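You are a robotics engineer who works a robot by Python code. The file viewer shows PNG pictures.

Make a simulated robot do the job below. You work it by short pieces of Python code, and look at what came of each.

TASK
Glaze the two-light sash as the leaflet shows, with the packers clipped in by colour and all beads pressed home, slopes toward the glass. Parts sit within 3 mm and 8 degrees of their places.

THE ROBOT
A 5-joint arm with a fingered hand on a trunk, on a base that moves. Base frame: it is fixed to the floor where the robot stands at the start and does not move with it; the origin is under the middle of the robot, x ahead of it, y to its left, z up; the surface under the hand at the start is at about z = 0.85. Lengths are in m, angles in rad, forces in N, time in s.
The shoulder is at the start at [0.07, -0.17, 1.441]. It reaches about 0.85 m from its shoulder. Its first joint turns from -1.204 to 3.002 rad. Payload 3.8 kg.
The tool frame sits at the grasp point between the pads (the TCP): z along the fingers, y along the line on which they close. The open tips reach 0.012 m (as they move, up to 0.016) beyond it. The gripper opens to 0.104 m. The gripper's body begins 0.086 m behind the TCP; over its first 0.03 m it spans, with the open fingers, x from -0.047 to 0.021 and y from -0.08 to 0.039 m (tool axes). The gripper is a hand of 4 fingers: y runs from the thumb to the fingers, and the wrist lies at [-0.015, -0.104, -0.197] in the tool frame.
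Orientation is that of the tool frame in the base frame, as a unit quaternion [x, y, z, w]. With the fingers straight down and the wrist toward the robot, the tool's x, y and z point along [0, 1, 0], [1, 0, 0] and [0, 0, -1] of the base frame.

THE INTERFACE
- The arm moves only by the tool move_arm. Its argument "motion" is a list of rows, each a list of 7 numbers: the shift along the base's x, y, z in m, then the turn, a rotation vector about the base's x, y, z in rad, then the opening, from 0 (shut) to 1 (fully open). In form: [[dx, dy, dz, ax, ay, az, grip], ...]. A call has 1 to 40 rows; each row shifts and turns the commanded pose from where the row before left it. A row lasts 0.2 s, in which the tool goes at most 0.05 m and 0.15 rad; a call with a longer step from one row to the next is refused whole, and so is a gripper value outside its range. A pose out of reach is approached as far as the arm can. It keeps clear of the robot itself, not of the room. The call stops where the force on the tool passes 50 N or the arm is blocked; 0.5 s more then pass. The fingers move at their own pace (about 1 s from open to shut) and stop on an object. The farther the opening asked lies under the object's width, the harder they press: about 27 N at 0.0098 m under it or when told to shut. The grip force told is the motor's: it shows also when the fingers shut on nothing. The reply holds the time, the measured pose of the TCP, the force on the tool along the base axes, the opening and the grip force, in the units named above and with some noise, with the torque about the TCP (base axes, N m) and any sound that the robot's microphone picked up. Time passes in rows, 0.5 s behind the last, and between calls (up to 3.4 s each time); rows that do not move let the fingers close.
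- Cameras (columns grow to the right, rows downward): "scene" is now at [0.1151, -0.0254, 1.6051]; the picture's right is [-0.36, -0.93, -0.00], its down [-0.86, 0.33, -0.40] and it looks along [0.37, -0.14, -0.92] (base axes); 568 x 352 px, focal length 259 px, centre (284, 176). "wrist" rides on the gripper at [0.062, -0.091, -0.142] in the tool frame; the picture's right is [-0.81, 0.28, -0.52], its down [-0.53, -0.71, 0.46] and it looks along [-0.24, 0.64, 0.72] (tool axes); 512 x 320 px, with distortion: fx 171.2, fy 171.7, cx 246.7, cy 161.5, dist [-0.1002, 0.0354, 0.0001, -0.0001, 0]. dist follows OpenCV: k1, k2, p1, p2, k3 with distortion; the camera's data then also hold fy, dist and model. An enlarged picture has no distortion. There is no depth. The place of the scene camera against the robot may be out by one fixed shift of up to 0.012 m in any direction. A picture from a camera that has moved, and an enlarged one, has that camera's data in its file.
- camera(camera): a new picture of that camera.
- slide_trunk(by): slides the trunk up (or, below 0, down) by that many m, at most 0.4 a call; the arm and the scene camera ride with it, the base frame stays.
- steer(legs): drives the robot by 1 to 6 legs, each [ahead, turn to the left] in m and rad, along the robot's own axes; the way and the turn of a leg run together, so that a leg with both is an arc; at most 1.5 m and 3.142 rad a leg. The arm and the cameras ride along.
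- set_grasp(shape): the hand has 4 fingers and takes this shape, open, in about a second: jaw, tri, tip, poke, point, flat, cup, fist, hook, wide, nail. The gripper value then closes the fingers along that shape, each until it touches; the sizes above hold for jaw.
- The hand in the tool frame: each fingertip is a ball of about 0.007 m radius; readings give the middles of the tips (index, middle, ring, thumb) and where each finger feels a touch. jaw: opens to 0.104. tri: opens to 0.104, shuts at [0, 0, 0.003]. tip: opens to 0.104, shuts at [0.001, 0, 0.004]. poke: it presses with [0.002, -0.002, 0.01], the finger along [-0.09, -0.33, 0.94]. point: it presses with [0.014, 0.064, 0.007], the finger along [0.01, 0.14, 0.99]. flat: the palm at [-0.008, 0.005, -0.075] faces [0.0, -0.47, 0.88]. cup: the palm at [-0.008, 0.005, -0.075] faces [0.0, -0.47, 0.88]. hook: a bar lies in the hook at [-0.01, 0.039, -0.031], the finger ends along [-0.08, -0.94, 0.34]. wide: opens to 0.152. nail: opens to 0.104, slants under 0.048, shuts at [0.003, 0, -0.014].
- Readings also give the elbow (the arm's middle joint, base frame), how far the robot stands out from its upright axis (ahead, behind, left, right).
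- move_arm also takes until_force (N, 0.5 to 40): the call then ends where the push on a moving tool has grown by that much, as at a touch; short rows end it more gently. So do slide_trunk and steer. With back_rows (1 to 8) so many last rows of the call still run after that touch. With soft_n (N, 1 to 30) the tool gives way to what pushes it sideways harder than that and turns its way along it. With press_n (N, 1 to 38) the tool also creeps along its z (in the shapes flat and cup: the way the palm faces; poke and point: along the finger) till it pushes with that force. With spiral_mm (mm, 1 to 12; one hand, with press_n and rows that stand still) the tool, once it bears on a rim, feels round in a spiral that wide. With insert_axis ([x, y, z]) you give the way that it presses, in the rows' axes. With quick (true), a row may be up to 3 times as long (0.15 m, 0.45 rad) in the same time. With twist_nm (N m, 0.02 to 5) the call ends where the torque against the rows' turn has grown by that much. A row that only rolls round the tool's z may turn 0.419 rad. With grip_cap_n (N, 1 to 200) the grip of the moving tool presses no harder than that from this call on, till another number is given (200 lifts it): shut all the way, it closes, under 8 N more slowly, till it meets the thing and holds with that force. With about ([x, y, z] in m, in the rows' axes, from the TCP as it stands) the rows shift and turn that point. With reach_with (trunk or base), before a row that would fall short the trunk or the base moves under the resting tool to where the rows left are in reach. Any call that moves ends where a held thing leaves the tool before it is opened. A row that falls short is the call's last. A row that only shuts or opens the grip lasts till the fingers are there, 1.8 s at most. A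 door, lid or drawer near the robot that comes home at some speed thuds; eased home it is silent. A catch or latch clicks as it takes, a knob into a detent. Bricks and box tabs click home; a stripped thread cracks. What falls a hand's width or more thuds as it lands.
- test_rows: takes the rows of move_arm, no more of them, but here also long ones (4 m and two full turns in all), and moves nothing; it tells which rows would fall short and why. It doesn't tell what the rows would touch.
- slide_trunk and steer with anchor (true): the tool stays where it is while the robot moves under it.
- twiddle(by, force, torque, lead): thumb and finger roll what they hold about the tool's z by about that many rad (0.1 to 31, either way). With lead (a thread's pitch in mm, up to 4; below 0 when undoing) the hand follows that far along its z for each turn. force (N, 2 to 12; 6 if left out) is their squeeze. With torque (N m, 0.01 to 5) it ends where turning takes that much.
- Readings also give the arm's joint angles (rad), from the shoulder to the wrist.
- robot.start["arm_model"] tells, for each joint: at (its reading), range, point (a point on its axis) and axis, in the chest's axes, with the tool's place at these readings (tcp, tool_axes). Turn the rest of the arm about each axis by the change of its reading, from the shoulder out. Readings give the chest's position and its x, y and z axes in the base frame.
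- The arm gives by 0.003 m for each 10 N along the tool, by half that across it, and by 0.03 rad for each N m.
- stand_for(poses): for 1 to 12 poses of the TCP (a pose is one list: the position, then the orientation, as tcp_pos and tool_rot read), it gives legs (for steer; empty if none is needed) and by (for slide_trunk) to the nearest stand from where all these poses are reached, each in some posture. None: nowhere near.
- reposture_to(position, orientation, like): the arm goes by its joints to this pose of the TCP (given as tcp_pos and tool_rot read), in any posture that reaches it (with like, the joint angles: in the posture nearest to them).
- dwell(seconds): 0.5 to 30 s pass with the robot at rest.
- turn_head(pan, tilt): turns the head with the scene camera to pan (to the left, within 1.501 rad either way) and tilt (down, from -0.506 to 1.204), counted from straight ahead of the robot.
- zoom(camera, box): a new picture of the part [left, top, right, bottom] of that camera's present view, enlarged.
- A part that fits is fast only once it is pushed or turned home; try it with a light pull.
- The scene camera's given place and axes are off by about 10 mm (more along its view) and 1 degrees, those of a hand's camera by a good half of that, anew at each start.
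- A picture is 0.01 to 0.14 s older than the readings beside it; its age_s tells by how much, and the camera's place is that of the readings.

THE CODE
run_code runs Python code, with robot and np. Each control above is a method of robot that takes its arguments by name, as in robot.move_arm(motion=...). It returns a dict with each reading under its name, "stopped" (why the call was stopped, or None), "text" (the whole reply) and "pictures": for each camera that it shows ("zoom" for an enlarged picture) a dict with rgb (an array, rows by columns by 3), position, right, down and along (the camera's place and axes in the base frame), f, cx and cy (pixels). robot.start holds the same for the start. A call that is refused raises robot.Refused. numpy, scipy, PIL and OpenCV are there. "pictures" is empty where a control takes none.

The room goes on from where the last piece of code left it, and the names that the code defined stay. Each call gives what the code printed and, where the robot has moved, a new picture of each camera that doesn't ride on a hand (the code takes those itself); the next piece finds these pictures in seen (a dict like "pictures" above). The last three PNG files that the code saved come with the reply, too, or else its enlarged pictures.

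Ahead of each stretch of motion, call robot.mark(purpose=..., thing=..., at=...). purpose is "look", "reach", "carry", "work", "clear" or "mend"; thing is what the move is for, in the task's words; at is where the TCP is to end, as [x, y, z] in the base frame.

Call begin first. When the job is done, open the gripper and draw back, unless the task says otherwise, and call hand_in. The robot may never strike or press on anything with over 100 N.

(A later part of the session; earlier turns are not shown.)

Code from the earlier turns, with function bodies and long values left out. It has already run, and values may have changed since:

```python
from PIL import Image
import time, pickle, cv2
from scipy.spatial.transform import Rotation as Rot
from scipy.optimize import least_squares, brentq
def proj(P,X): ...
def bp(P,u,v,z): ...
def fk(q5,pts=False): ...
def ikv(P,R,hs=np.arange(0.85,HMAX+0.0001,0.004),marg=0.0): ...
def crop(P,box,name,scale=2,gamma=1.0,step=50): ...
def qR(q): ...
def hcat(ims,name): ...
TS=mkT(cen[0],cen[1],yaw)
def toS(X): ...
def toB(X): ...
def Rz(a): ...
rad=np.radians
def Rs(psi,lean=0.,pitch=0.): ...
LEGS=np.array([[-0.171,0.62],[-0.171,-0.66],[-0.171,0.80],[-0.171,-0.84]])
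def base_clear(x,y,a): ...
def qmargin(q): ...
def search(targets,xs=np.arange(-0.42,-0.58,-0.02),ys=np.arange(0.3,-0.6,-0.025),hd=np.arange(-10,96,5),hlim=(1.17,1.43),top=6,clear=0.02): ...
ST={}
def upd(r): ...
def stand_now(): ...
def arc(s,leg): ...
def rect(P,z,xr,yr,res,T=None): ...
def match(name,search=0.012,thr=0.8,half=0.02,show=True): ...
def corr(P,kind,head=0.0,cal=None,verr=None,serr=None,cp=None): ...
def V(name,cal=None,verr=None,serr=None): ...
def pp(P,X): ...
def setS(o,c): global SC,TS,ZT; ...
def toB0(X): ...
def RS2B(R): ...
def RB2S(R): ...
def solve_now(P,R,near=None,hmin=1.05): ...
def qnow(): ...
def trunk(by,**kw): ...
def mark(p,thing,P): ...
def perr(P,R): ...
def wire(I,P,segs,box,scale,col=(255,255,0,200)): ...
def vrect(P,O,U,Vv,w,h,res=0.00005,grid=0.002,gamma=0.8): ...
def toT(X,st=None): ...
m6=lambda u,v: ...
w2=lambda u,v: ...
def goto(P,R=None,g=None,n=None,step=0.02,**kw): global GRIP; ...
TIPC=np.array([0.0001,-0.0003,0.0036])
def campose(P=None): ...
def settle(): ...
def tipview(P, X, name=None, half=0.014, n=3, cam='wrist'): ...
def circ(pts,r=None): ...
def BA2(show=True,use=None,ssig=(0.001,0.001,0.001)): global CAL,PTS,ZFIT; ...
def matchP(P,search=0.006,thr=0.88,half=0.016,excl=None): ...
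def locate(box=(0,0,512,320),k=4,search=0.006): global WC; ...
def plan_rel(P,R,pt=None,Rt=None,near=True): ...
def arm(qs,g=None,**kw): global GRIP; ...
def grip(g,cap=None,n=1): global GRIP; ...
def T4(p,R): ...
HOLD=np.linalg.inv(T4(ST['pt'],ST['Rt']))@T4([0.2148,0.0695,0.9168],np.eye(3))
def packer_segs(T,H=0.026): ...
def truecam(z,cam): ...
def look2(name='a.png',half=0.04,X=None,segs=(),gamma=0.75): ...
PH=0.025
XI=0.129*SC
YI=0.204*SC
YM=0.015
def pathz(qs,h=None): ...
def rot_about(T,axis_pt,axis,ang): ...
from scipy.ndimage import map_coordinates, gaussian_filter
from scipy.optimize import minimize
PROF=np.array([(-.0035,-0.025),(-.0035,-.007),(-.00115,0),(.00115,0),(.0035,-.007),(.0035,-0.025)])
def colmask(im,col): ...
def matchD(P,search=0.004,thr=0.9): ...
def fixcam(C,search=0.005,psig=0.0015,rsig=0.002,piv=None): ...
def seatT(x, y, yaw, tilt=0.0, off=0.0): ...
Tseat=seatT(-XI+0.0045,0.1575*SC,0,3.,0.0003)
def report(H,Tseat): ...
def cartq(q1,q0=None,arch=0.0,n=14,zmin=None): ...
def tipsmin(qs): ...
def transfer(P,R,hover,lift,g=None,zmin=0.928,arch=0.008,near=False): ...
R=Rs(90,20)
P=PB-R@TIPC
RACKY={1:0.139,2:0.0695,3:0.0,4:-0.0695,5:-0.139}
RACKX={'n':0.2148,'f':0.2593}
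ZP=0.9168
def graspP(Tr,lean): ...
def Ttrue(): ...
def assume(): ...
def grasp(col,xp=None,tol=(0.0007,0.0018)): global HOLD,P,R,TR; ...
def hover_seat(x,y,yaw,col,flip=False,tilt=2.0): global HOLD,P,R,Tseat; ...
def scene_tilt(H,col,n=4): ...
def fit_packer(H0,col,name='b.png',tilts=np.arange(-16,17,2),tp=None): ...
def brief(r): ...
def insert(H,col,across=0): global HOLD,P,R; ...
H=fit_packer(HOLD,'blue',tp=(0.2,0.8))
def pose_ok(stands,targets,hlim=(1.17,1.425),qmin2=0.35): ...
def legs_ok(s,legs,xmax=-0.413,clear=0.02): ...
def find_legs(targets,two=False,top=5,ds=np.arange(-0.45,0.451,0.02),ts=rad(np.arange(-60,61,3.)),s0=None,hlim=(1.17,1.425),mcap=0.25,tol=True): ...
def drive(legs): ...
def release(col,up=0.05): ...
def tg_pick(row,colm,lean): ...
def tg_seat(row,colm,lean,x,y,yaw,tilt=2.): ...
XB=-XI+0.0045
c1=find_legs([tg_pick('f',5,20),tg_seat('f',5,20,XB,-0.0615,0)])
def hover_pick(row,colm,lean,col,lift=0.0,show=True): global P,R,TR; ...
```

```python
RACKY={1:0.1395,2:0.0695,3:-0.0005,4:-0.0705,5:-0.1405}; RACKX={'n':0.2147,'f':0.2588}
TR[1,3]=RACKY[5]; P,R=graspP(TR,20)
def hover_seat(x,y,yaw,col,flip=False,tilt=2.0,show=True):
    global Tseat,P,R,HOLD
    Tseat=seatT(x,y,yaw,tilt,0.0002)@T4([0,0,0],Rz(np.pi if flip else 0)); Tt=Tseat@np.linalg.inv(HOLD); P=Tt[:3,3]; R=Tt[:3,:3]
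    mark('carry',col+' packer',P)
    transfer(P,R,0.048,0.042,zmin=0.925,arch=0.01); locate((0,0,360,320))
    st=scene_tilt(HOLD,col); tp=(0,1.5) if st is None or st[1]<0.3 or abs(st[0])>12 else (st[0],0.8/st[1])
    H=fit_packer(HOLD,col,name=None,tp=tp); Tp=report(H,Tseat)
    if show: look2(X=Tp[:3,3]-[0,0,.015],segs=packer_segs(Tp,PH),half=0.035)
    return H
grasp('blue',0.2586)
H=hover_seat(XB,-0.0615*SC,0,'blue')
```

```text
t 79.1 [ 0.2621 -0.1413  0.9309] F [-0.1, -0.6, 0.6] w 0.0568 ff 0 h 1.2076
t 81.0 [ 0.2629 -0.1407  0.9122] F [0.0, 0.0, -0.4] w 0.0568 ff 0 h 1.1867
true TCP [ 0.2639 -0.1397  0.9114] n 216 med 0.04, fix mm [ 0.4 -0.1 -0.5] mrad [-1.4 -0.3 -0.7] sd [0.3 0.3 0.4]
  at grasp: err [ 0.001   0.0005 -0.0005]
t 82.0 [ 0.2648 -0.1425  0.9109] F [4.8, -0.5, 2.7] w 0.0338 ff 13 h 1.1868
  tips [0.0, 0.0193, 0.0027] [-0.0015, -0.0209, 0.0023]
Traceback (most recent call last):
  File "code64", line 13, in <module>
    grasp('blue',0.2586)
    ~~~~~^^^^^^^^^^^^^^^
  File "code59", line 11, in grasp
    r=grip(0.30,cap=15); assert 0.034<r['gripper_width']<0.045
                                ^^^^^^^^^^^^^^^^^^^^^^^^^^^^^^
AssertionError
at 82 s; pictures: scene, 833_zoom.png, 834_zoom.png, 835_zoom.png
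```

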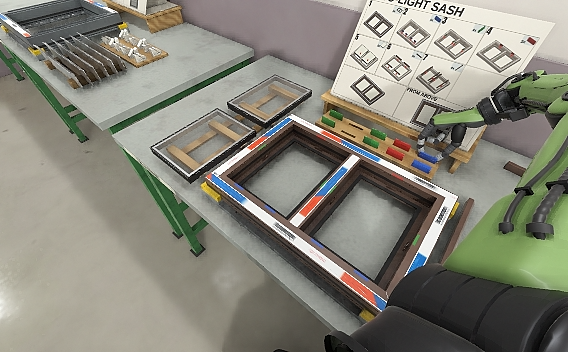

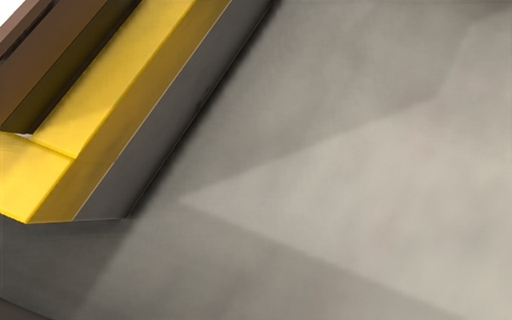

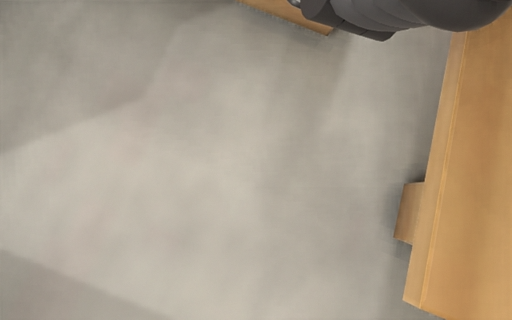

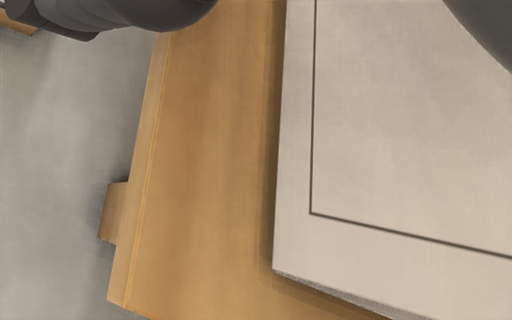

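```python
print(ST.get('touch')); assume(); look2(X=TR[:3,3],segs=packer_segs(TR,PH),half=0.035);
```

```text
[[0.0024, 0.0208, 0.0105], None, None, [0.0026, -0.0228, 0.0103]]
at 82 s; pictures: a.png
```

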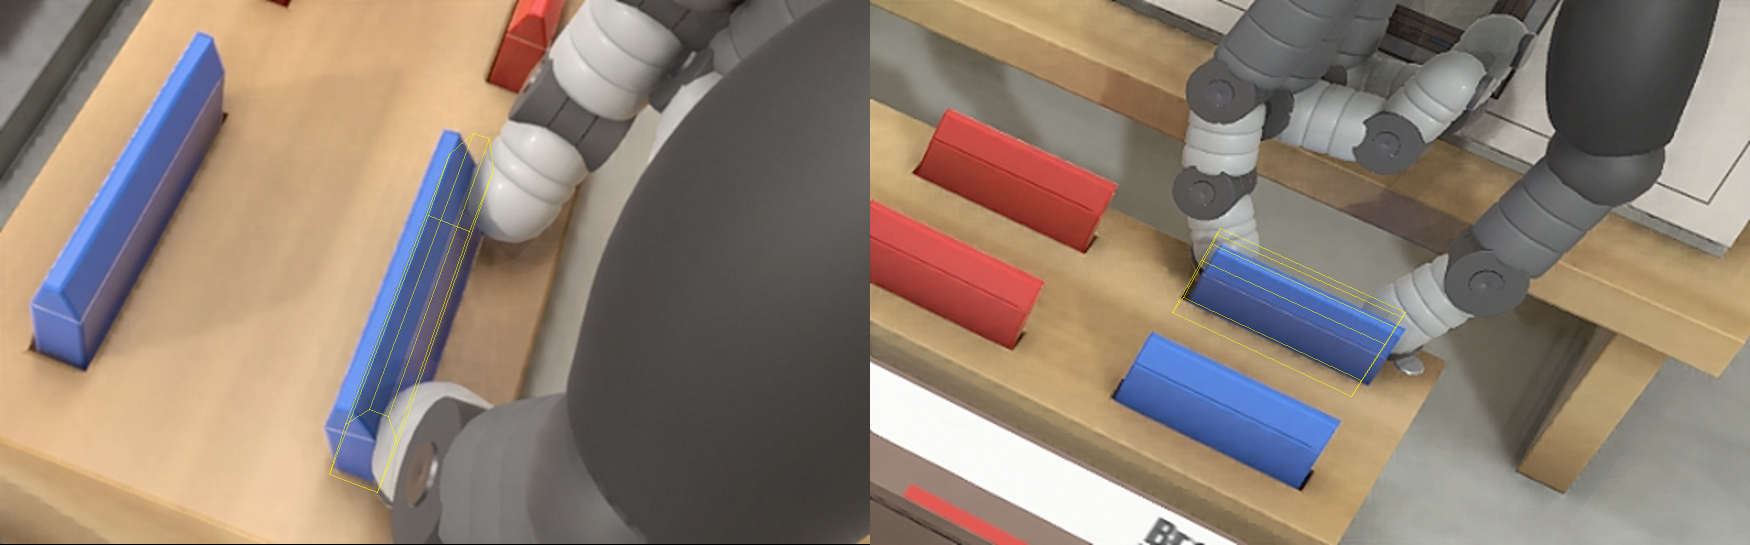

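```python
mark('mend','blue packer',P)
grip(0.55); time.sleep(1); locate((0,0,360,320))
H=np.linalg.inv(Ttrue())@TR; Tf=Ttrue()@fit_packer(H,'blue',name=None,tilts=np.arange(-12,5,2)); print(Tf[:3,3],ST['pt'])
look2(X=TR[:3,3],segs=packer_segs(Tf,PH),half=0.035);
```

```text
t 83.8 [ 0.265  -0.1427  0.9132] F [0.2, -0.1, 0.0] w 0.0584 ff 0 h 1.1867
  tips [-0.0001, 0.0371, 0.0034] [-0.0003, -0.0374, 0.0021]
true TCP [ 0.2646 -0.1412  0.9124] n 215 med 0.04, fix mm [-0.9  0.4 -1.4] mrad [-1.1  1.5 -0.6] sd [0.3 0.4 0.4]
  fit 4.86 dx 0.4 mm tilt -2.2 yaw -0.1 dz -0.1
[ 0.2587 -0.1405  0.9167] [ 0.2646 -0.1412  0.9124]
at 84 s; pictures: scene, a.png
```

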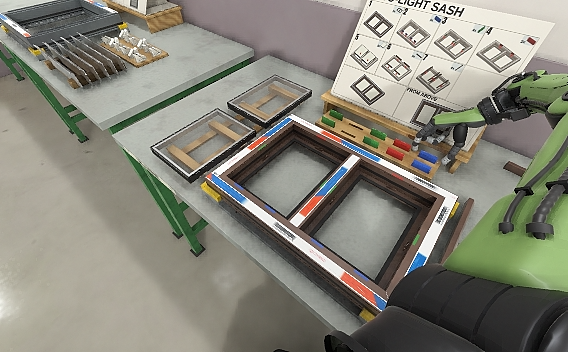

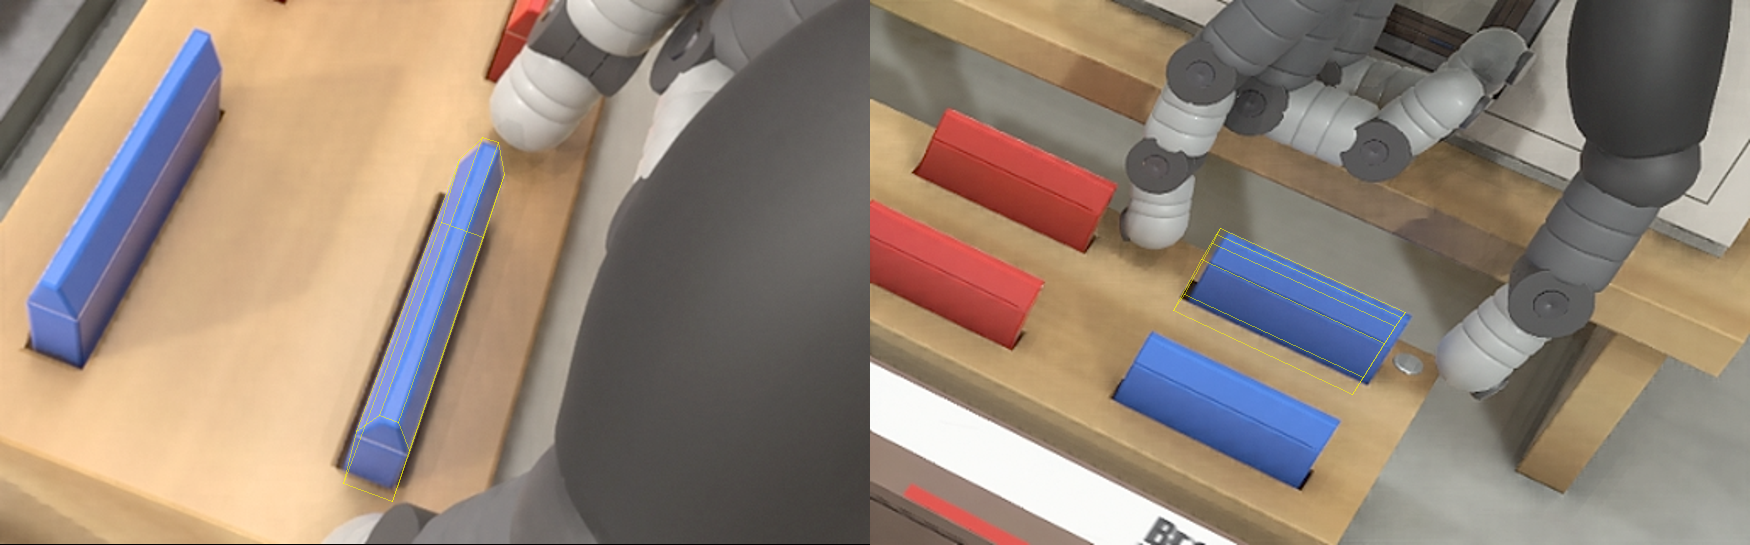

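```python
def nudge(d,**kw):
    """small shift in the sash frame at a fixed trunk height; the heading takes up the rest"""
    q0=ST['q']; p0,R0_=fk(q0); p1=p0+ST['cR'].T@TS[:3,:3]@np.array(d,float)
    q=least_squares(lambda q:np.r_[(fk(q)[0]-p1)*100,Rot.from_matrix(fk(q)[1]@R0_.T).as_rotvec()],q0).x
    print('  nudge turns by %.2f deg'%np.degrees(Rot.from_matrix(fk(q)[1]@R0_.T).magnitude())); return arm([q],**kw)
OFFP=0.0025
def graspP(Tr,lean):
    R=Rs(90,lean); return Tr[:3,3]+[OFFP*np.sign(lean),0,-0.0085]-R@TIPC,R
def pinch(lean):
    global HOLD
    for it in range(3):
        er=ST['pt']-P; print('  at grasp: err',np.round(er*1000,1))
        if -0.0008<er[0]*np.sign(lean)<0.00065 and abs(er[1])<0.002 and abs(er[2])<0.0016: break
        nudge(-er); locate((0,0,360,320))
    else: raise RuntimeError('not on line')
    HOLD=np.linalg.inv(Ttrue())@TR
    r=grip(0.30,cap=15); assert 0.036<r['gripper_width']<0.045
    tc=r['touch']; print('  touch',tc); HOLD[1,3]=(tc[0][1]+tc[3][1])/2
def grasp(col,Tf,lean):
    global P,R
    TR[0,3]=Tf[0,3]; P,R=graspP(TR,lean); er=ST['pt']-P; dh=-er[2]
    if abs(er[0])>0.0007 or abs(er[1])>0.0018:
        q,dh=plan_rel(P,R); arm([q])
    trunk(dh,until_force=4); locate((0,0,360,320)); pinch(lean)
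def tiny(): Image.new('RGB',(8,8)).save('a.png')
tiny()
TR[:2,3]=0.2590,-0.1412; P,R=graspP(TR,20)
pinch(20)
H=hover_seat(XB,-0.0615*SC,0,'blue')
```

```text
at grasp: err [ 1.8 -0.3  0.7]
  nudge turns by 0.35 deg
t 84.4 [ 0.2597 -0.1405  0.9099] F [0.7, -0.4, 0.0] w 0.0581 ff 0 h 1.1867
true TCP [ 0.2612 -0.1388  0.9099] n 217 med 0.04, fix mm [-0.7  0.3  0. ] mrad [-1.2  0.6 -1.7] sd [0.3 0.3 0.4]
  at grasp: err [-1.6  2.1 -1.7]
  nudge turns by 0.11 deg
t 84.8 [ 0.261  -0.1428  0.9126] F [0.5, 0.7, 0.7] w 0.0581 ff 0 h 1.1867
true TCP [ 0.262  -0.1413  0.9114] n 213 med 0.04, fix mm [-0.3  0.2 -1.9] mrad [-1.2 -0.9 -0.3] sd [0.3 0.3 0.4]
  at grasp: err [-0.9 -0.4 -0.2]
  nudge turns by 0.20 deg
t 85.5 [ 0.2608 -0.1424  0.9136] F [-0.9, -0.3, 0.5] w 0.0581 ff 0 h 1.1867
true TCP [ 0.2629 -0.1409  0.9121] n 216 med 0.04, fix mm [-1.  -0.2 -1.4] mrad [-0.8 -0.4 -1.1] sd [0.3 0.3 0.4]
Traceback (most recent call last):
  File "code67", line 29, in <module>
    pinch(20)
    ~~~~~^^^^
  File "code67", line 16, in pinch
    else: raise RuntimeError('not on line')
          ^^^^^^^^^^^^^^^^^^^^^^^^^^^^^^^^^
RuntimeError: not on line
at 85 s; pictures: scene, a.png
```

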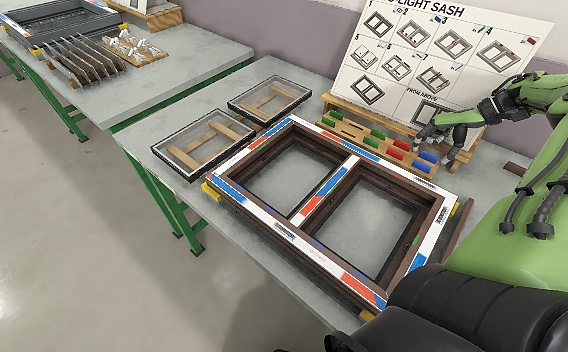

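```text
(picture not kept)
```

```python
tiny(); pinch(20)
H=hover_seat(XB,-0.0615*SC,0,'blue')
```

```text
at grasp: err [ 0.1 -0.   0.4]
t 86.6 [ 0.261  -0.1425  0.9133] F [-0.9, -0.3, -0.6] w 0.0394 ff 15 h 1.1867
  tips [0.001, 0.0263, 0.0031] [0.0003, -0.0266, 0.0027]
  touch [[0.0012, 0.0226, 0.0041], None, None, [-0.0001, -0.0222, 0.0028]]
t 89.0 [ 0.2626 -0.1427  1.0712] F [0.1, 0.1, 0.0] w 0.0391 ff 15 h 1.3452
  path: lowest tip 0.934 q [-0.9971  1.5908  2.2593 -0.1814  1.5312]
t 92.3 [-0.1201 -0.0624  0.9462] F [0.1, 0.0, -0.1] w 0.0388 ff 15 h 1.3464
true TCP [-0.1186 -0.0617  0.9456] n 86 med 0.05, fix mm [-0.9 -0.9 -0.7] mrad [-0.5  0.   0.8] sd [0.2 0.4 0.6]
  scene: width 42.3 px, model 41.8, per deg 1.12 -> tilt +0.5
  fit 4.28 dx 0.2 mm tilt 0.3 yaw 0.1 dz 0.3
  foot err mm [ 0.8 -0.1 47.7] rot deg [ 0.2  0.3 -0.2]
at 92 s; pictures: scene, a.png
```

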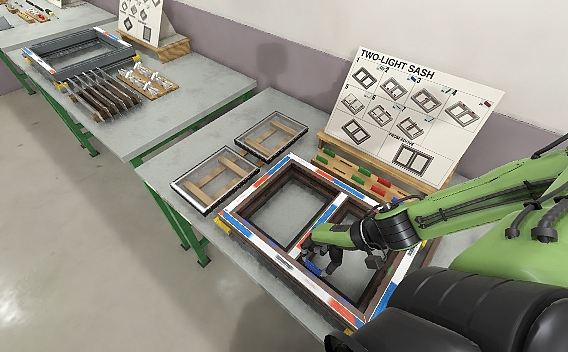

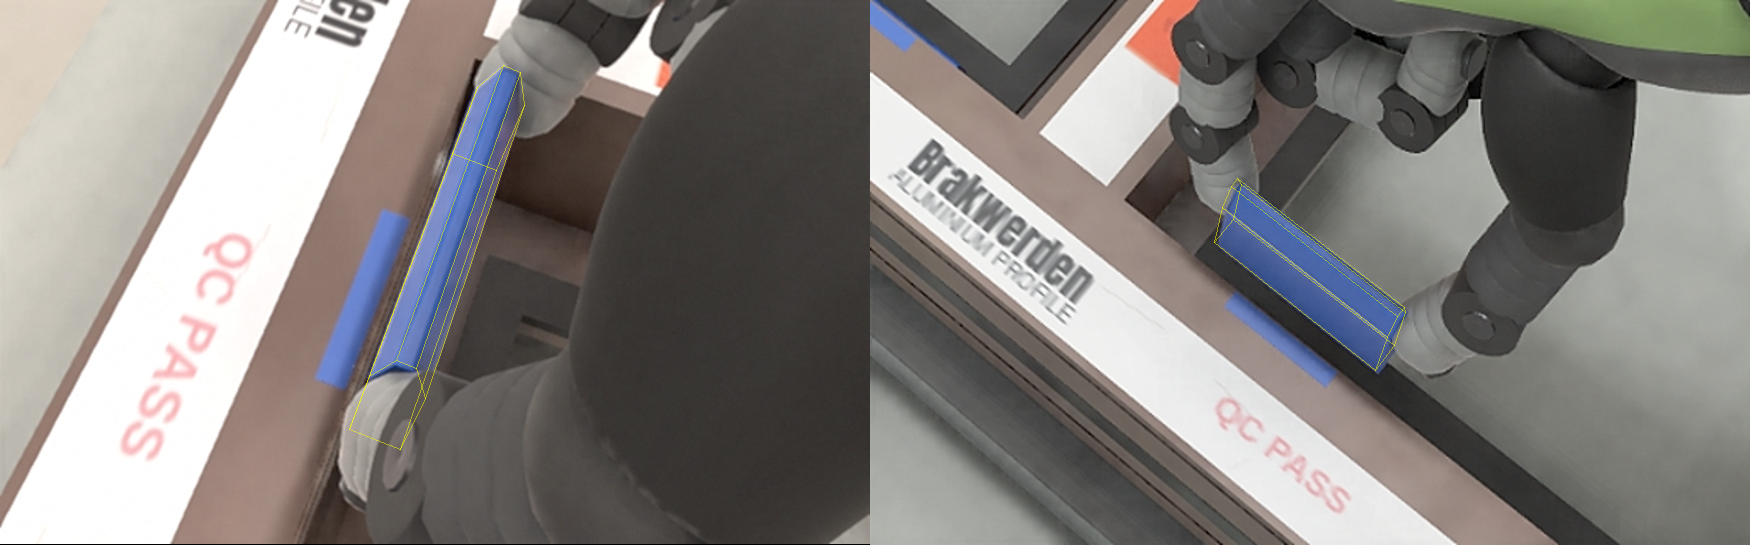

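```python
def footerr(H):
    Tp=Ttrue()@H; d=(Tp@[0,0,-PH,1])[:3]-(Tseat@[0,0,-PH,1])[:3]; return np.array([d@INW,d@np.cross([0,0,1],INW),d[2]])
def insert(H,col,inw):
    global P,R,HOLD,INW
    INW=np.array(inw,float); HOLD=H; Tt=Tseat@np.linalg.inv(H); P=Tt[:3,3]; R=Tt[:3,:3]
    f=footerr(H); ang=np.degrees(Rot.from_matrix(ST['Rt']@R.T).magnitude()); dh=-f[2]
    if f[0]<-0.0005 or f[0]>0.002 or abs(f[1])>0.0018 or ang>2.5:
        q,dh=plan_rel(P+0.0003*INW,R); arm([q]); locate((0,0,360,320)); report(H,Tseat); f=footerr(H); dh=-f[2]
        assert f[0]>-0.0007
    mark('work',col+' packer',P)
    if f[0]>0.0005 or abs(f[1])>0.0012:
        r=trunk(dh+0.011,until_force=5); locate((0,0,360,320)); report(H,Tseat); f=footerr(H); dh=-f[2]
        assert f[2]<0.016
        if f[0]>0.0005 or abs(f[1])>0.0012: nudge(-f[0]*INW-f[1]*np.cross([0,0,1],INW)); assume(); dh=-footerr(H)[2]
    r=trunk(dh-0.003,until_force=11)
    if 'heard' not in r:
        assume(); report(H,Tseat)
        if footerr(H)[2]<0.0045: r=trunk(-0.006,until_force=12)
    assume(); report(H,Tseat)
    return r.get('heard')
tiny(); hd=insert(H,'blue',[1,0,0]); print(hd)
look2(X=Tseat[:3,3],segs=packer_segs(Tseat,PH),half=0.04)
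if hd=='snap':
    release('blue packer')
    c2=find_legs([tg_pick('n',5,20),tg_seat('n',5,20,XB,-0.1575,0)])
```

```text
t 95.0 [-0.1185 -0.0626  0.9105] F [-0.4, -0.1, 0.7] w 0.0388 ff 14 h 1.3108
true TCP [-0.1183 -0.0619  0.9099] n 96 med 0.05, fix mm [-0.4 -0.2 -0.8] mrad [-1.1 -0.  -0.5] sd [0.1 0.4 0.6]
  foot err mm [ 1.2 -0.4 12. ] rot deg [ 0.1  0.4 -0.1]
  nudge turns by 0.97 deg
t 95.6 [-0.1211 -0.0635  0.9099] F [0.6, -0.1, -0.7] w 0.0388 ff 15 h 1.3110
t 97.4 [-0.1208 -0.0615  0.8986] F [0.5, -1.9, 4.1] w 0.0380 ff 15 h 1.2975 the force on the tool changed by as much as was asked; the c snap
  foot err mm [-0.4  0.2  1.2] rot deg [ 0.6  0.3 -0.2]
snap
t 99.3 [-0.1226 -0.061   0.8988] F [-1.3, -3.4, 0.4] w 0.0486 ff 0 h 1.2975
  tips [0.0001, 0.0311, 0.0044] [0.0001, -0.0333, 0.0032]
t 100.5 [-0.1206 -0.0613  0.9479] F [0.6, 0.1, 0.1] w 0.0506 ff 0 h 1.3466
  m 0.12 legs [(-0.09, 3)] -> -0.463 -0.342 74 [1.18 1.34]
  m 0.10 legs [(-0.07, 0)] -> -0.458 -0.322 71 [1.19 1.33]
  m 0.09 legs [(-0.05, -3)] -> -0.453 -0.303 68 [1.19 1.33]
  m 0.08 legs [(-0.07, 3)] -> -0.456 -0.323 74 [1.21 1.35]
  m 0.08 legs [(-0.03, -6)] -> -0.447 -0.284 65 [1.19 1.32]
at 101 s; pictures: scene, a.png
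```

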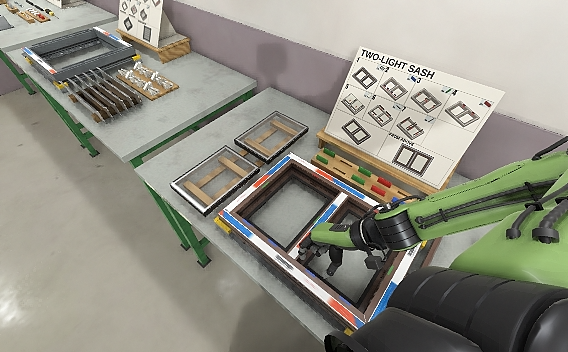

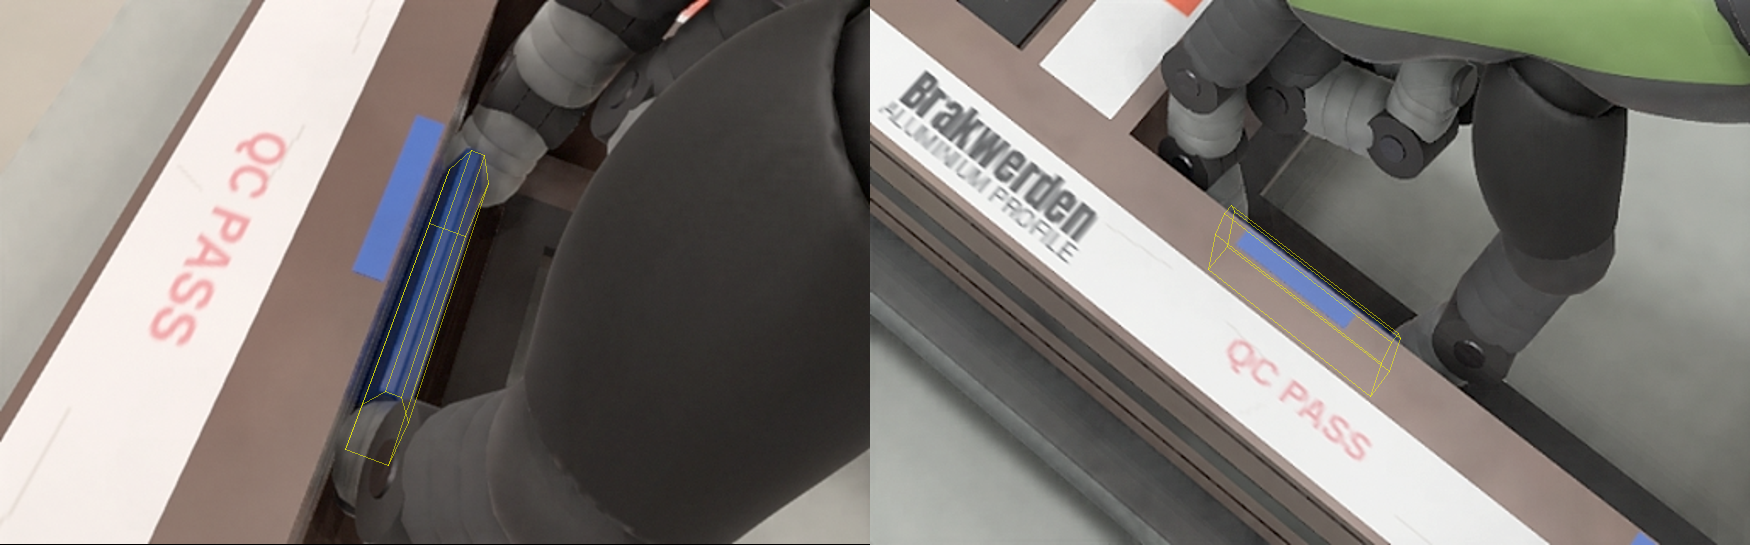

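```python
def pinch(lean):
    global HOLD
    for it in range(4):
        er=ST['pt']-P; print('  at grasp: err',np.round(er*1000,1))
        if -0.0011<er[0]*np.sign(lean)<0.00065 and abs(er[1])<0.0022 and abs(er[2])<0.0018: break
        if it==3: raise RuntimeError('not on line')
        nudge(-0.8*er); locate((0,0,360,320))
    HOLD=np.linalg.inv(Ttrue())@TR
    r=grip(0.30,cap=15); assert 0.036<r['gripper_width']<0.045
    tc=r['touch']; print('  touch',tc); HOLD[1,3]=(tc[0][1]+tc[3][1])/2
tiny(); mark('reach','blue packer',tg_pick('n',5,20)[0])
drive([(-0.073,0.0)])
Tf=hover_pick('n',5,20,'blue',show=False); assert abs(Tf[0,3]-RACKX['n'])<0.001
grasp('blue',Tf,20)
H=hover_seat(XB,-0.1575*SC,0,'blue')
```

```text
t 102.0 [-0.1459 -0.1325  0.9492] F [-0.2, 0.7, -0.9] w 0.0506 ff 0 h 1.3461
  stand -0.460 -0.329 70.7
  path: lowest tip 0.937 q [-0.8669  1.8408  0.8975  1.169   1.7981]
t 105.0 [ 0.218  -0.1389  1.0812] F [-0.4, -0.2, 0.0] w 0.0568 ff 0 h 1.3456
t 107.2 [ 0.2173 -0.1391  0.9332] F [-0.6, -0.4, -0.2] w 0.0568 ff 0 h 1.1994
true TCP [ 0.2187 -0.1382  0.9323] n 257 med 0.04, fix mm [-0.   0.7 -0.5] mrad [-0.6 -0.2 -0.3] sd [0.2 0.2 0.3]
  fit 4.52 dx -0.2 mm tilt -0.1 yaw 0.2 dz 0.2
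  packer at [ 0.2145 -0.1405  0.917 ] hand err [0.0001 0.002  0.0206]
t 107.7 [ 0.2177 -0.1417  0.9309] F [-0.2, -0.4, 1.1] w 0.0568 ff 0 h 1.1993
t 109.4 [ 0.2186 -0.1424  0.9124] F [0.2, 0.4, -0.6] w 0.0568 ff 0 h 1.1785
true TCP [ 0.2191 -0.1402  0.9112] n 247 med 0.05, fix mm [ 0.4  0.4 -1.4] mrad [-1.9  0.3 -1.9] sd [0.2 0.2 0.3]
  at grasp: err [ 0.8  0.  -0.4]
  nudge turns by 0.17 deg
t 110.3 [ 0.2181 -0.1418  0.9117] F [-0.1, -1.0, 0.3] w 0.0568 ff 0 h 1.1787
true TCP [ 0.2181 -0.1406  0.9109] n 244 med 0.04, fix mm [-0.4 -0.7  0.3] mrad [-0.7  0.  -1. ] sd [0.2 0.2 0.3]
  at grasp: err [-0.2 -0.4 -0.8]
t 111.4 [ 0.2182 -0.1419  0.9117] F [0.1, -0.1, 0.2] w 0.0382 ff 15 h 1.1787
  tips [-0.0001, 0.0249, 0.0043] [-0.0001, -0.0272, 0.0031]
  touch [[-0.0003, 0.0216, 0.0039], None, None, [-0.0004, -0.0223, 0.0032]]
t 114.2 [ 0.2185 -0.1404  1.1068] F [0.3, -0.5, -0.4] w 0.0376 ff 15 h 1.3734
  path: lowest tip 0.933 q [-1.0416  1.5114  2.1335 -0.0562  1.4476]
t 117.1 [-0.1187 -0.1581  0.9455] F [0.6, -1.1, 0.1] w 0.0375 ff 14 h 1.3757
true TCP [-0.119  -0.1565  0.944 ] n 128 med 0.04, fix mm [-0.3  0.3 -0.4] mrad [-0.3 -0.2 -0.5] sd [0.2 0.2 0.5]
  scene: width 41.9 px, model 41.0, per deg 1.06 -> tilt +0.8
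  fit 4.00 dx -0.0 mm tilt 0.4 yaw 0.4 dz 0.4
  foot err mm [ 0.6  0.4 47.4] rot deg [0.4 0.2 0.2]
at 117 s; pictures: scene, a.png
```

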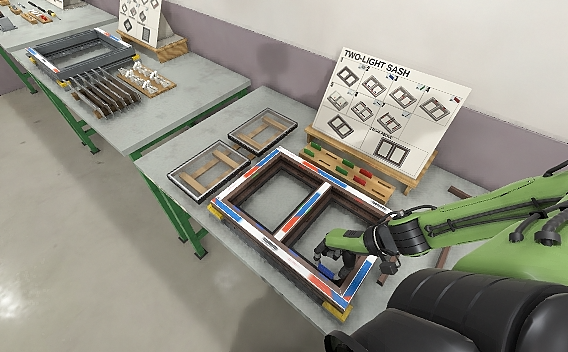

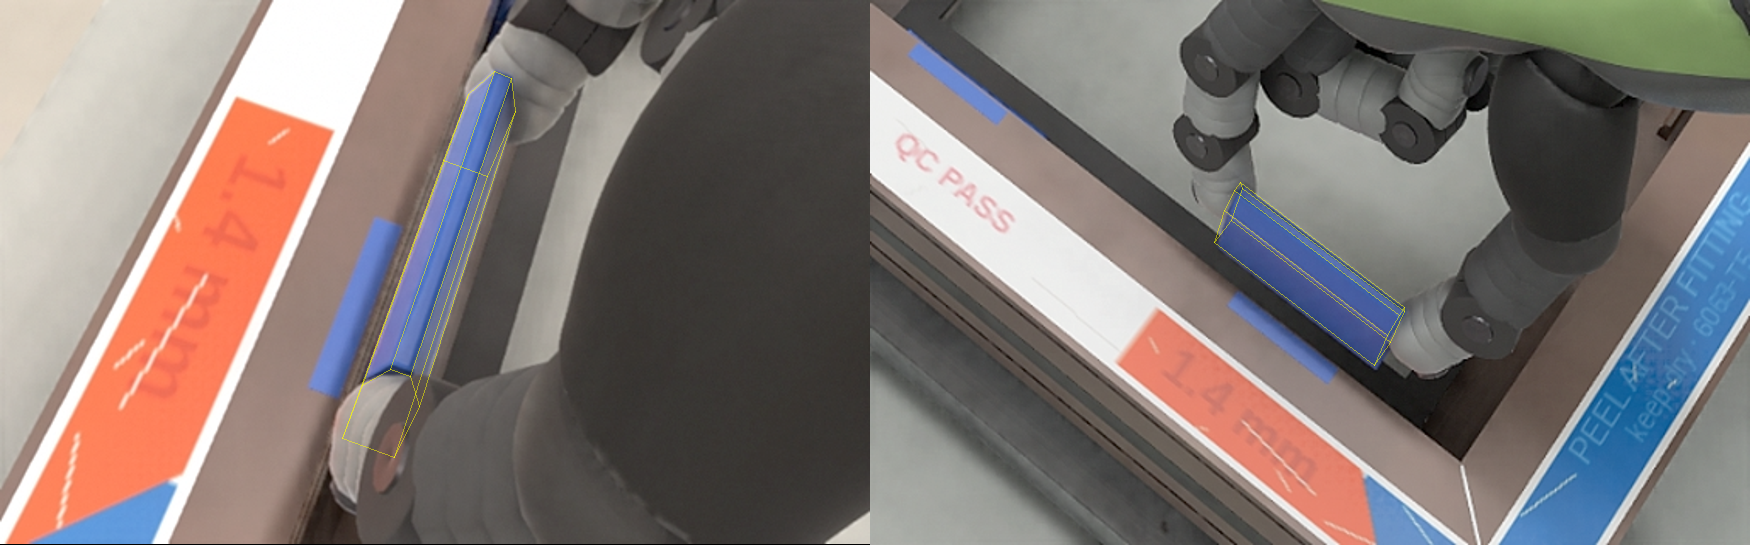

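```python
tiny(); hd=insert(H,'blue',[1,0,0]); print(hd)
look2(X=Tseat[:3,3],segs=packer_segs(Tseat,PH),half=0.04)
YO=YI-0.0045; YC=YM+0.0045
G={'RL':lambda r,c:[tg_pick(r,c,20),tg_seat(r,c,20,0,-YC,-90)],'LL':lambda r,c:[tg_pick(r,c,20),tg_seat(r,c,20,0,YO,-90)],
   'LR':lambda r,c:[tg_pick(r,c,-15),tg_seat(r,c,-15,0,YC,90)],'RR':lambda r,c:[tg_pick(r,c,-15),tg_seat(r,c,-15,0,-YO,90)]}
if hd=='snap':
    release('blue packer')
    for k,a in (('RL',('n',3)),('LL',('n',1)),('LR',('f',1)),('LR',('f',3)),('RR',('f',3))):
        print(k,a); find_legs(G[k](*a),top=3)
```

```text
t 119.9 [-0.1203 -0.1557  0.9078] F [-0.1, -1.0, 0.2] w 0.0375 ff 15 h 1.3386
true TCP [-0.1189 -0.1558  0.9069] n 122 med 0.04, fix mm [ 0.5  0.  -0.4] mrad [-1.4 -0.2 -0.3] sd [0.1 0.2 0.5]
  foot err mm [ 0.7  1.1 10.3] rot deg [0.4 0.3 0.2]
  nudge turns by 0.51 deg
t 120.3 [-0.1214 -0.159   0.9082] F [-0.3, -0.4, -0.4] w 0.0375 ff 15 h 1.3388
t 121.9 [-0.1212 -0.1582  0.8975] F [1.5, -2.3, 4.7] w 0.0369 ff 15 h 1.3263 the force on the tool changed by as much as was asked; the c snap
  foot err mm [0.4 0.1 0.4] rot deg [-0.1  0.6  0.7]
snap
t 123.8 [-0.1219 -0.1574  0.8972] F [0.3, 3.8, -0.8] w 0.0478 ff 0 h 1.3261
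  tips [0.0, 0.0321, 0.0043] [-0.0001, -0.0311, 0.0023]
t 125.0 [-0.1213 -0.1578  0.9475] F [0.5, 0.1, -0.2] w 0.0509 ff 0 h 1.3761
RL ('n', 3)
LL ('n', 1)
  m 0.26 legs [(0.17, 15)] -> -0.424 -0.161 86 [1.24 1.28]
  m 0.28 legs [(0.15, 15)] -> -0.428 -0.181 86 [1.22 1.28]
  m 0.27 legs [(0.13, 15)] -> -0.432 -0.200 86 [1.19 1.27]
LR ('f', 1)
  m 0.23 legs [(0.25, 18)] -> -0.414 -0.082 89 [1.42 1.4 ]
  m 0.07 legs [(0.21, 15)] -> -0.416 -0.122 86 [1.37 1.37]
LR ('f', 3)
RR ('f', 3)
  m 0.21 legs [(0.09, 6)] -> -0.433 -0.241 77 [1.32 1.37]
  m 0.17 legs [(0.11, 6)] -> -0.428 -0.222 77 [1.33 1.36]
  m 0.14 legs [(0.09, 3)] -> -0.431 -0.242 74 [1.3  1.35]
at 125 s; pictures: scene, a.png
```

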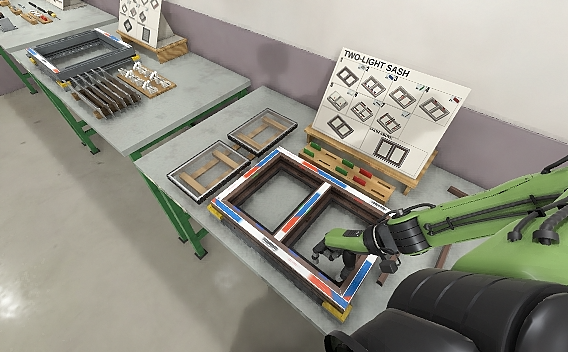

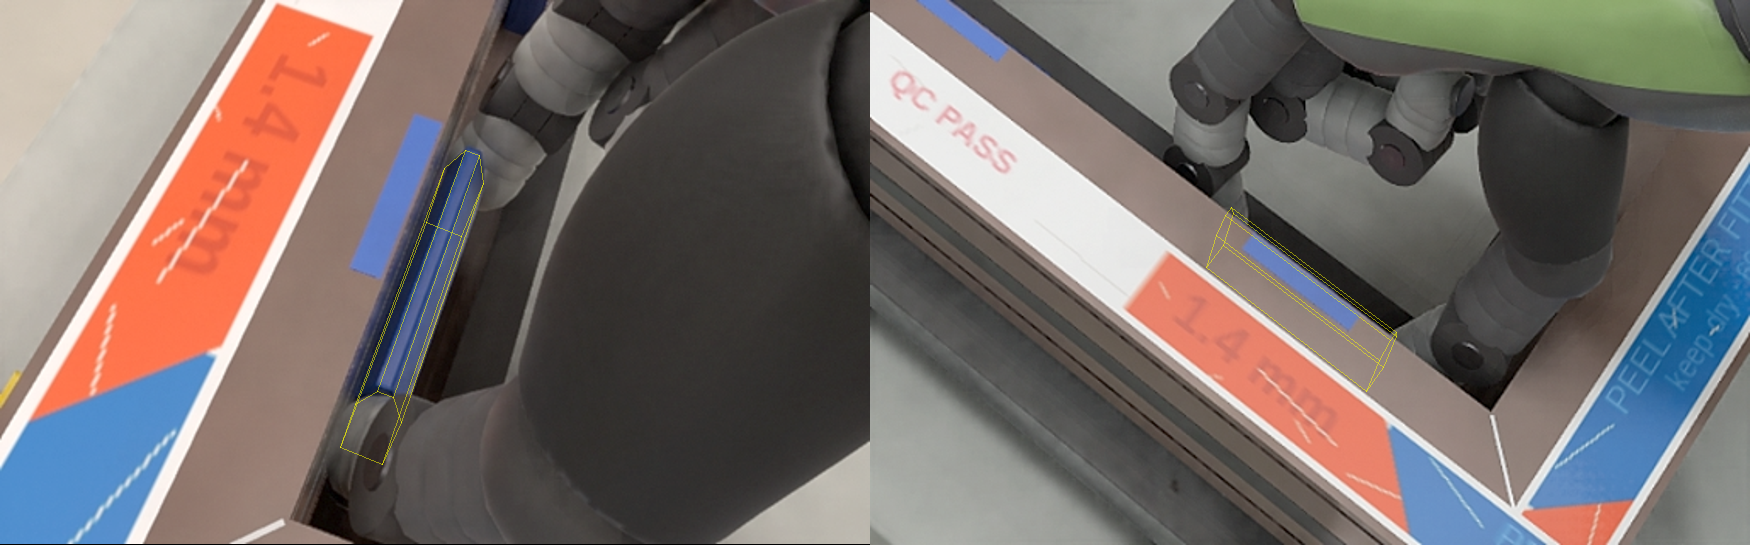

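```python
tiny()
print('RL two'); find_legs(G['RL']('n',3),two=True,top=4,ds=np.arange(-0.2,0.201,0.01),ts=rad(np.arange(-30,31,2.)))
print('RL tol off'); find_legs(G['RL']('n',3),top=4,ds=np.arange(-0.2,0.201,0.01),ts=rad(np.arange(-30,31,2.)),tol=False)
print('RL seat only'); find_legs(G['RL']('n',3)[1:],top=4)
rs=search(G['RL']('n',3),xs=np.arange(-0.42,-0.52,-0.01),ys=np.arange(-0.15,-0.4,-0.01),hd=np.arange(70,97,2),top=8)
```

```text
RL two
  m 0.06 legs [(0.08, 0), (0.0, 10)] -> -0.432 -0.252 81 [1.24 1.28]
RL tol off
  m 0.10 legs [(0.07, 4)] -> -0.438 -0.260 75 [1.18 1.28]
  m 0.07 legs [(0.08, 4)] -> -0.435 -0.251 75 [1.2  1.27]
  m 0.06 legs [(0.08, 2)] -> -0.433 -0.251 73 [1.18 1.27]
  m 0.05 legs [(0.09, 6)] -> -0.433 -0.241 77 [1.22 1.28]
RL seat only
  m 0.28 legs [(-0.03, 3)] -> -0.468 -0.356 74 [1.25]
  m 0.25 legs [(-0.01, 3)] -> -0.462 -0.337 74 [1.26]
  m 0.23 legs [(-0.05, 3)] -> -0.474 -0.375 74 [1.24]
  m 0.21 legs [(0.01, 3)] -> -0.455 -0.318 74 [1.27]
173 stands
  m 0.27 x -0.46 y -0.280 a 82 [1.17 1.32]
  m 0.26 x -0.44 y -0.310 a 90 [1.23 1.33]
  m 0.26 x -0.43 y -0.320 a 92 [1.25 1.33]
  m 0.26 x -0.46 y -0.280 a 84 [1.19 1.32]
  m 0.26 x -0.42 y -0.330 a 94 [1.27 1.33]
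  m 0.26 x -0.42 y -0.330 a 96 [1.28 1.33]
  m 0.26 x -0.45 y -0.290 a 86 [1.21 1.32]
  m 0.25 x -0.45 y -0.290 a 88 [1.22 1.32]
at 125 s; pictures: a.png
```

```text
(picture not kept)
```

```python
w=robot.camera(camera='wrist')['pictures']['wrist']; C=corr(w,'w')
s=stand_now(); cs_=np.array([[.29,.309],[.29,-.309],[-.272,-.309],[-.272,.309]]); pts=[np.r_[np.array(s[:2])+Rz(s[2])[:2,:2]@c_,0.25] for c_ in cs_]
print([np.round(proj(C,toB(p))) for p in pts])
crop(C,(0,0,512,320),'a.png',2.2,0.8,50)
```

```text
[array([141., 191.]), array([232., 277.]), array([-58., 794.]), array([-56., 324.])]
at 125 s; pictures: a.png
```

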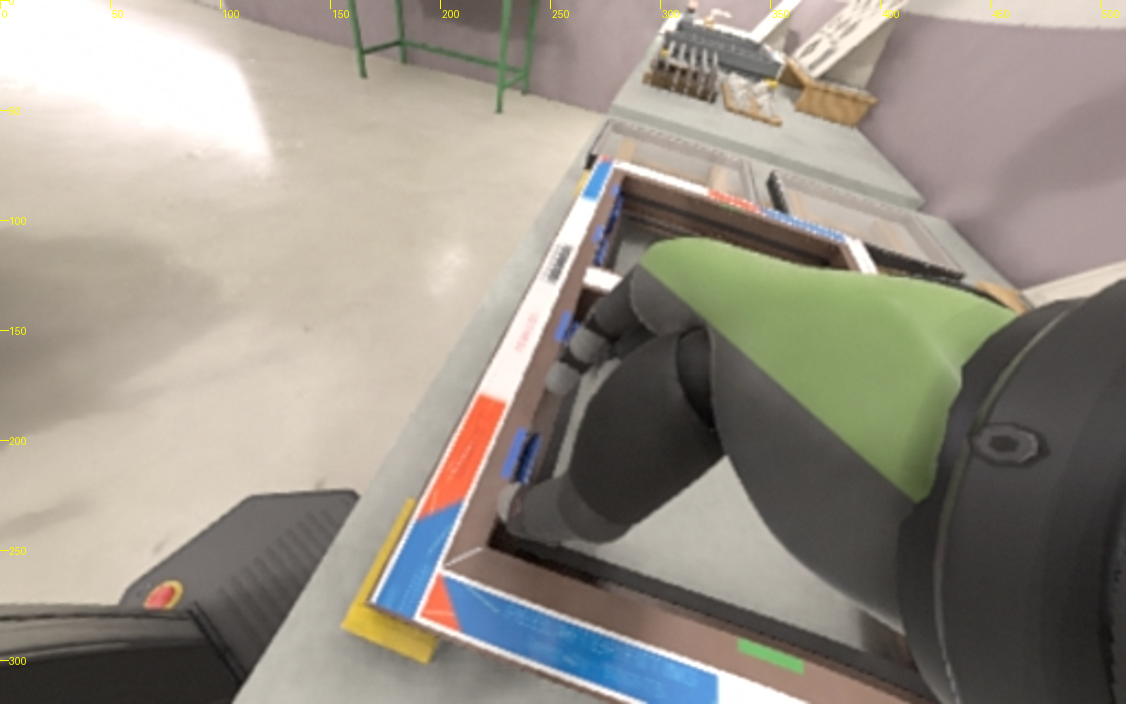

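```python
tiny()
for z in (0.12,0.2,0.28):
    print(z,[np.round((ST['cR'].T@(bp(C,u/2.2,v/2.2,z)-ST['cp']))[:2],3) for u,v in ((355,490),(246,496),(120,605),(198,604))])
```

```text
0.12 [array([0.262, 0.156]), array([0.085, 0.337]), array([-0.163,  0.308]), array([-0.084,  0.199])]
0.2 [array([0.257, 0.12 ]), array([0.094, 0.285]), array([-0.134,  0.259]), array([-0.061,  0.159])]
0.28 [array([0.251, 0.083]), array([0.103, 0.234]), array([-0.104,  0.21 ]), array([-0.039,  0.119])]
at 125 s; pictures: a.png
```

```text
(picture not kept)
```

```python
tiny()
def base_clear(x,y,a): return np.hypot(LEGS[:,0]-x,LEGS[:,1]-y).min()-0.32-0.035
print('RL'); cRL=find_legs(G['RL']('n',3),top=3,ds=np.arange(-0.2,0.201,0.01),ts=rad(np.arange(-30,31,2.)))
print('RR'); cRR=find_legs(G['RR']('f',3),top=3,s0=cRL[0][1])
print('LL'); cLL=find_legs(G['LL']('n',1),top=3,s0=cRR[0][1])
print('LR'); cLR=find_legs(G['LR']('f',1),top=3,s0=cLL[0][1])
```

```text
RL
  m 0.25 legs [(0.03, 14)] -> -0.452 -0.298 85 [1.19 1.32]
  m 0.25 legs [(0.03, 12)] -> -0.452 -0.298 83 [1.18 1.32]
  m 0.23 legs [(0.04, 14)] -> -0.450 -0.288 85 [1.21 1.32]
RR
  m 0.27 legs [(0.03, 0)] -> -0.449 -0.268 85 [1.34 1.42]
  m 0.25 legs [(0.01, -3)] -> -0.451 -0.288 82 [1.3  1.41]
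  m 0.27 legs [(0.05, -3)] -> -0.446 -0.248 82 [1.34 1.41]
LL
  m 0.26 legs [(0.11, -3)] -> -0.437 -0.159 82 [1.2  1.27]
  m 0.28 legs [(0.11, 0)] -> -0.439 -0.159 85 [1.22 1.3 ]
  m 0.26 legs [(0.13, 0)] -> -0.438 -0.139 85 [1.24 1.3 ]
LR
  m 0.25 legs [(0.05, 6)] -> -0.432 -0.109 88 [1.38 1.42]
  m 0.29 legs [(0.07, 6)] -> -0.430 -0.089 88 [1.4  1.42]
  m 0.31 legs [(0.09, 6)] -> -0.428 -0.069 88 [1.41 1.42]
at 125 s; pictures: a.png
```

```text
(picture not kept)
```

```python
tiny()
c=find_legs(G['RL']('n',3)+G['RR']('f',3),top=3,ds=np.arange(-0.2,0.201,0.01),ts=rad(np.arange(-30,31,2.)))
mark('reach','green packer',tg_pick('n',3,20)[0])
drive(c[0][0])
Tf=hover_pick('n',3,20,'green',show=False); assert abs(Tf[0,3]-RACKX['n'])<0.001
grasp('green',Tf,20)
H=hover_seat(0,-YC,-90,'green')
```

```text
m 0.25 legs [(0.03, 12)] -> -0.452 -0.298 83 [1.18 1.32 1.3  1.41]
  m 0.23 legs [(0.04, 14)] -> -0.450 -0.288 85 [1.21 1.32 1.32 1.42]
  m 0.22 legs [(0.04, 12)] -> -0.449 -0.288 83 [1.19 1.31 1.31 1.41]
t 126.6 [-0.1588 -0.0597  0.9474] F [-1.0, -0.2, 0.7] w 0.0508 ff 0 h 1.3773
  stand -0.453 -0.298 83.1
  path: lowest tip 0.937 q [-0.8617  1.751   0.7752  1.152   1.8778]
t 129.6 [ 0.2186 -0.0032  1.1031] F [-0.5, 0.0, 0.4] w 0.0560 ff 0 h 1.3766
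t 132.0 [ 0.2176 -0.0027  0.9327] F [0.6, 0.0, 0.0] w 0.0560 ff 0 h 1.2068
true TCP [ 0.2187 -0.0016  0.9326] n 201 med 0.05, fix mm [-1.   1.1 -0.2] mrad [-1.2 -1.2 -2.8] sd [0.2 0.3 0.5]
  fit 3.64 dx 0.3 mm tilt 0.2 yaw -0.2 dz 0.4
  packer at [ 0.2151 -0.0005  0.9172] hand err [ 0.0001 -0.0014  0.0209]
t 133.9 [ 0.2172 -0.0022  0.9112] F [-0.3, 1.0, 0.0] w 0.0560 ff 0 h 1.1845
true TCP [ 0.219  -0.0013  0.9106] n 183 med 0.04, fix mm [ 0.2 -0.   0.2] mrad [-0.6 -0.3 -1.6] sd [0.2 0.3 0.5]
  at grasp: err [ 0.1 -1.1 -1.1]
t 135.1 [ 0.2169 -0.0024  0.9109] F [0.3, -0.5, -0.5] w 0.0381 ff 15 h 1.1846
  tips [-0.0009, 0.0257, 0.0037] [-0.0007, -0.0265, 0.003]
  touch [[-0.0013, 0.0217, 0.004], None, None, [-0.0004, -0.0217, 0.0033]]
t 137.7 [ 0.2184 -0.0014  1.0935] F [-0.1, -0.1, 0.1] w 0.0383 ff 15 h 1.3668
  path: lowest tip 0.931 q [-0.6274  0.9625  2.2377 -1.4145  2.2505]
t 143.2 [-0.0013 -0.0243  0.9452] F [-0.3, -0.2, -0.1] w 0.0384 ff 14 h 1.3672
true TCP [ 0.0001 -0.023   0.9446] n 139 med 0.07, fix mm [ 0.5 -0.5  1.5] mrad [-0.  -0.6 -2.1] sd [0.3 0.1 0.3]
  fit 3.32 dx -0.7 mm tilt -0.1 yaw -0.3 dz 0.8
  foot err mm [ 0.1  1.9 48.7] rot deg [-0.  -0.1 -0. ]
at 143 s; pictures: scene, a.png
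```

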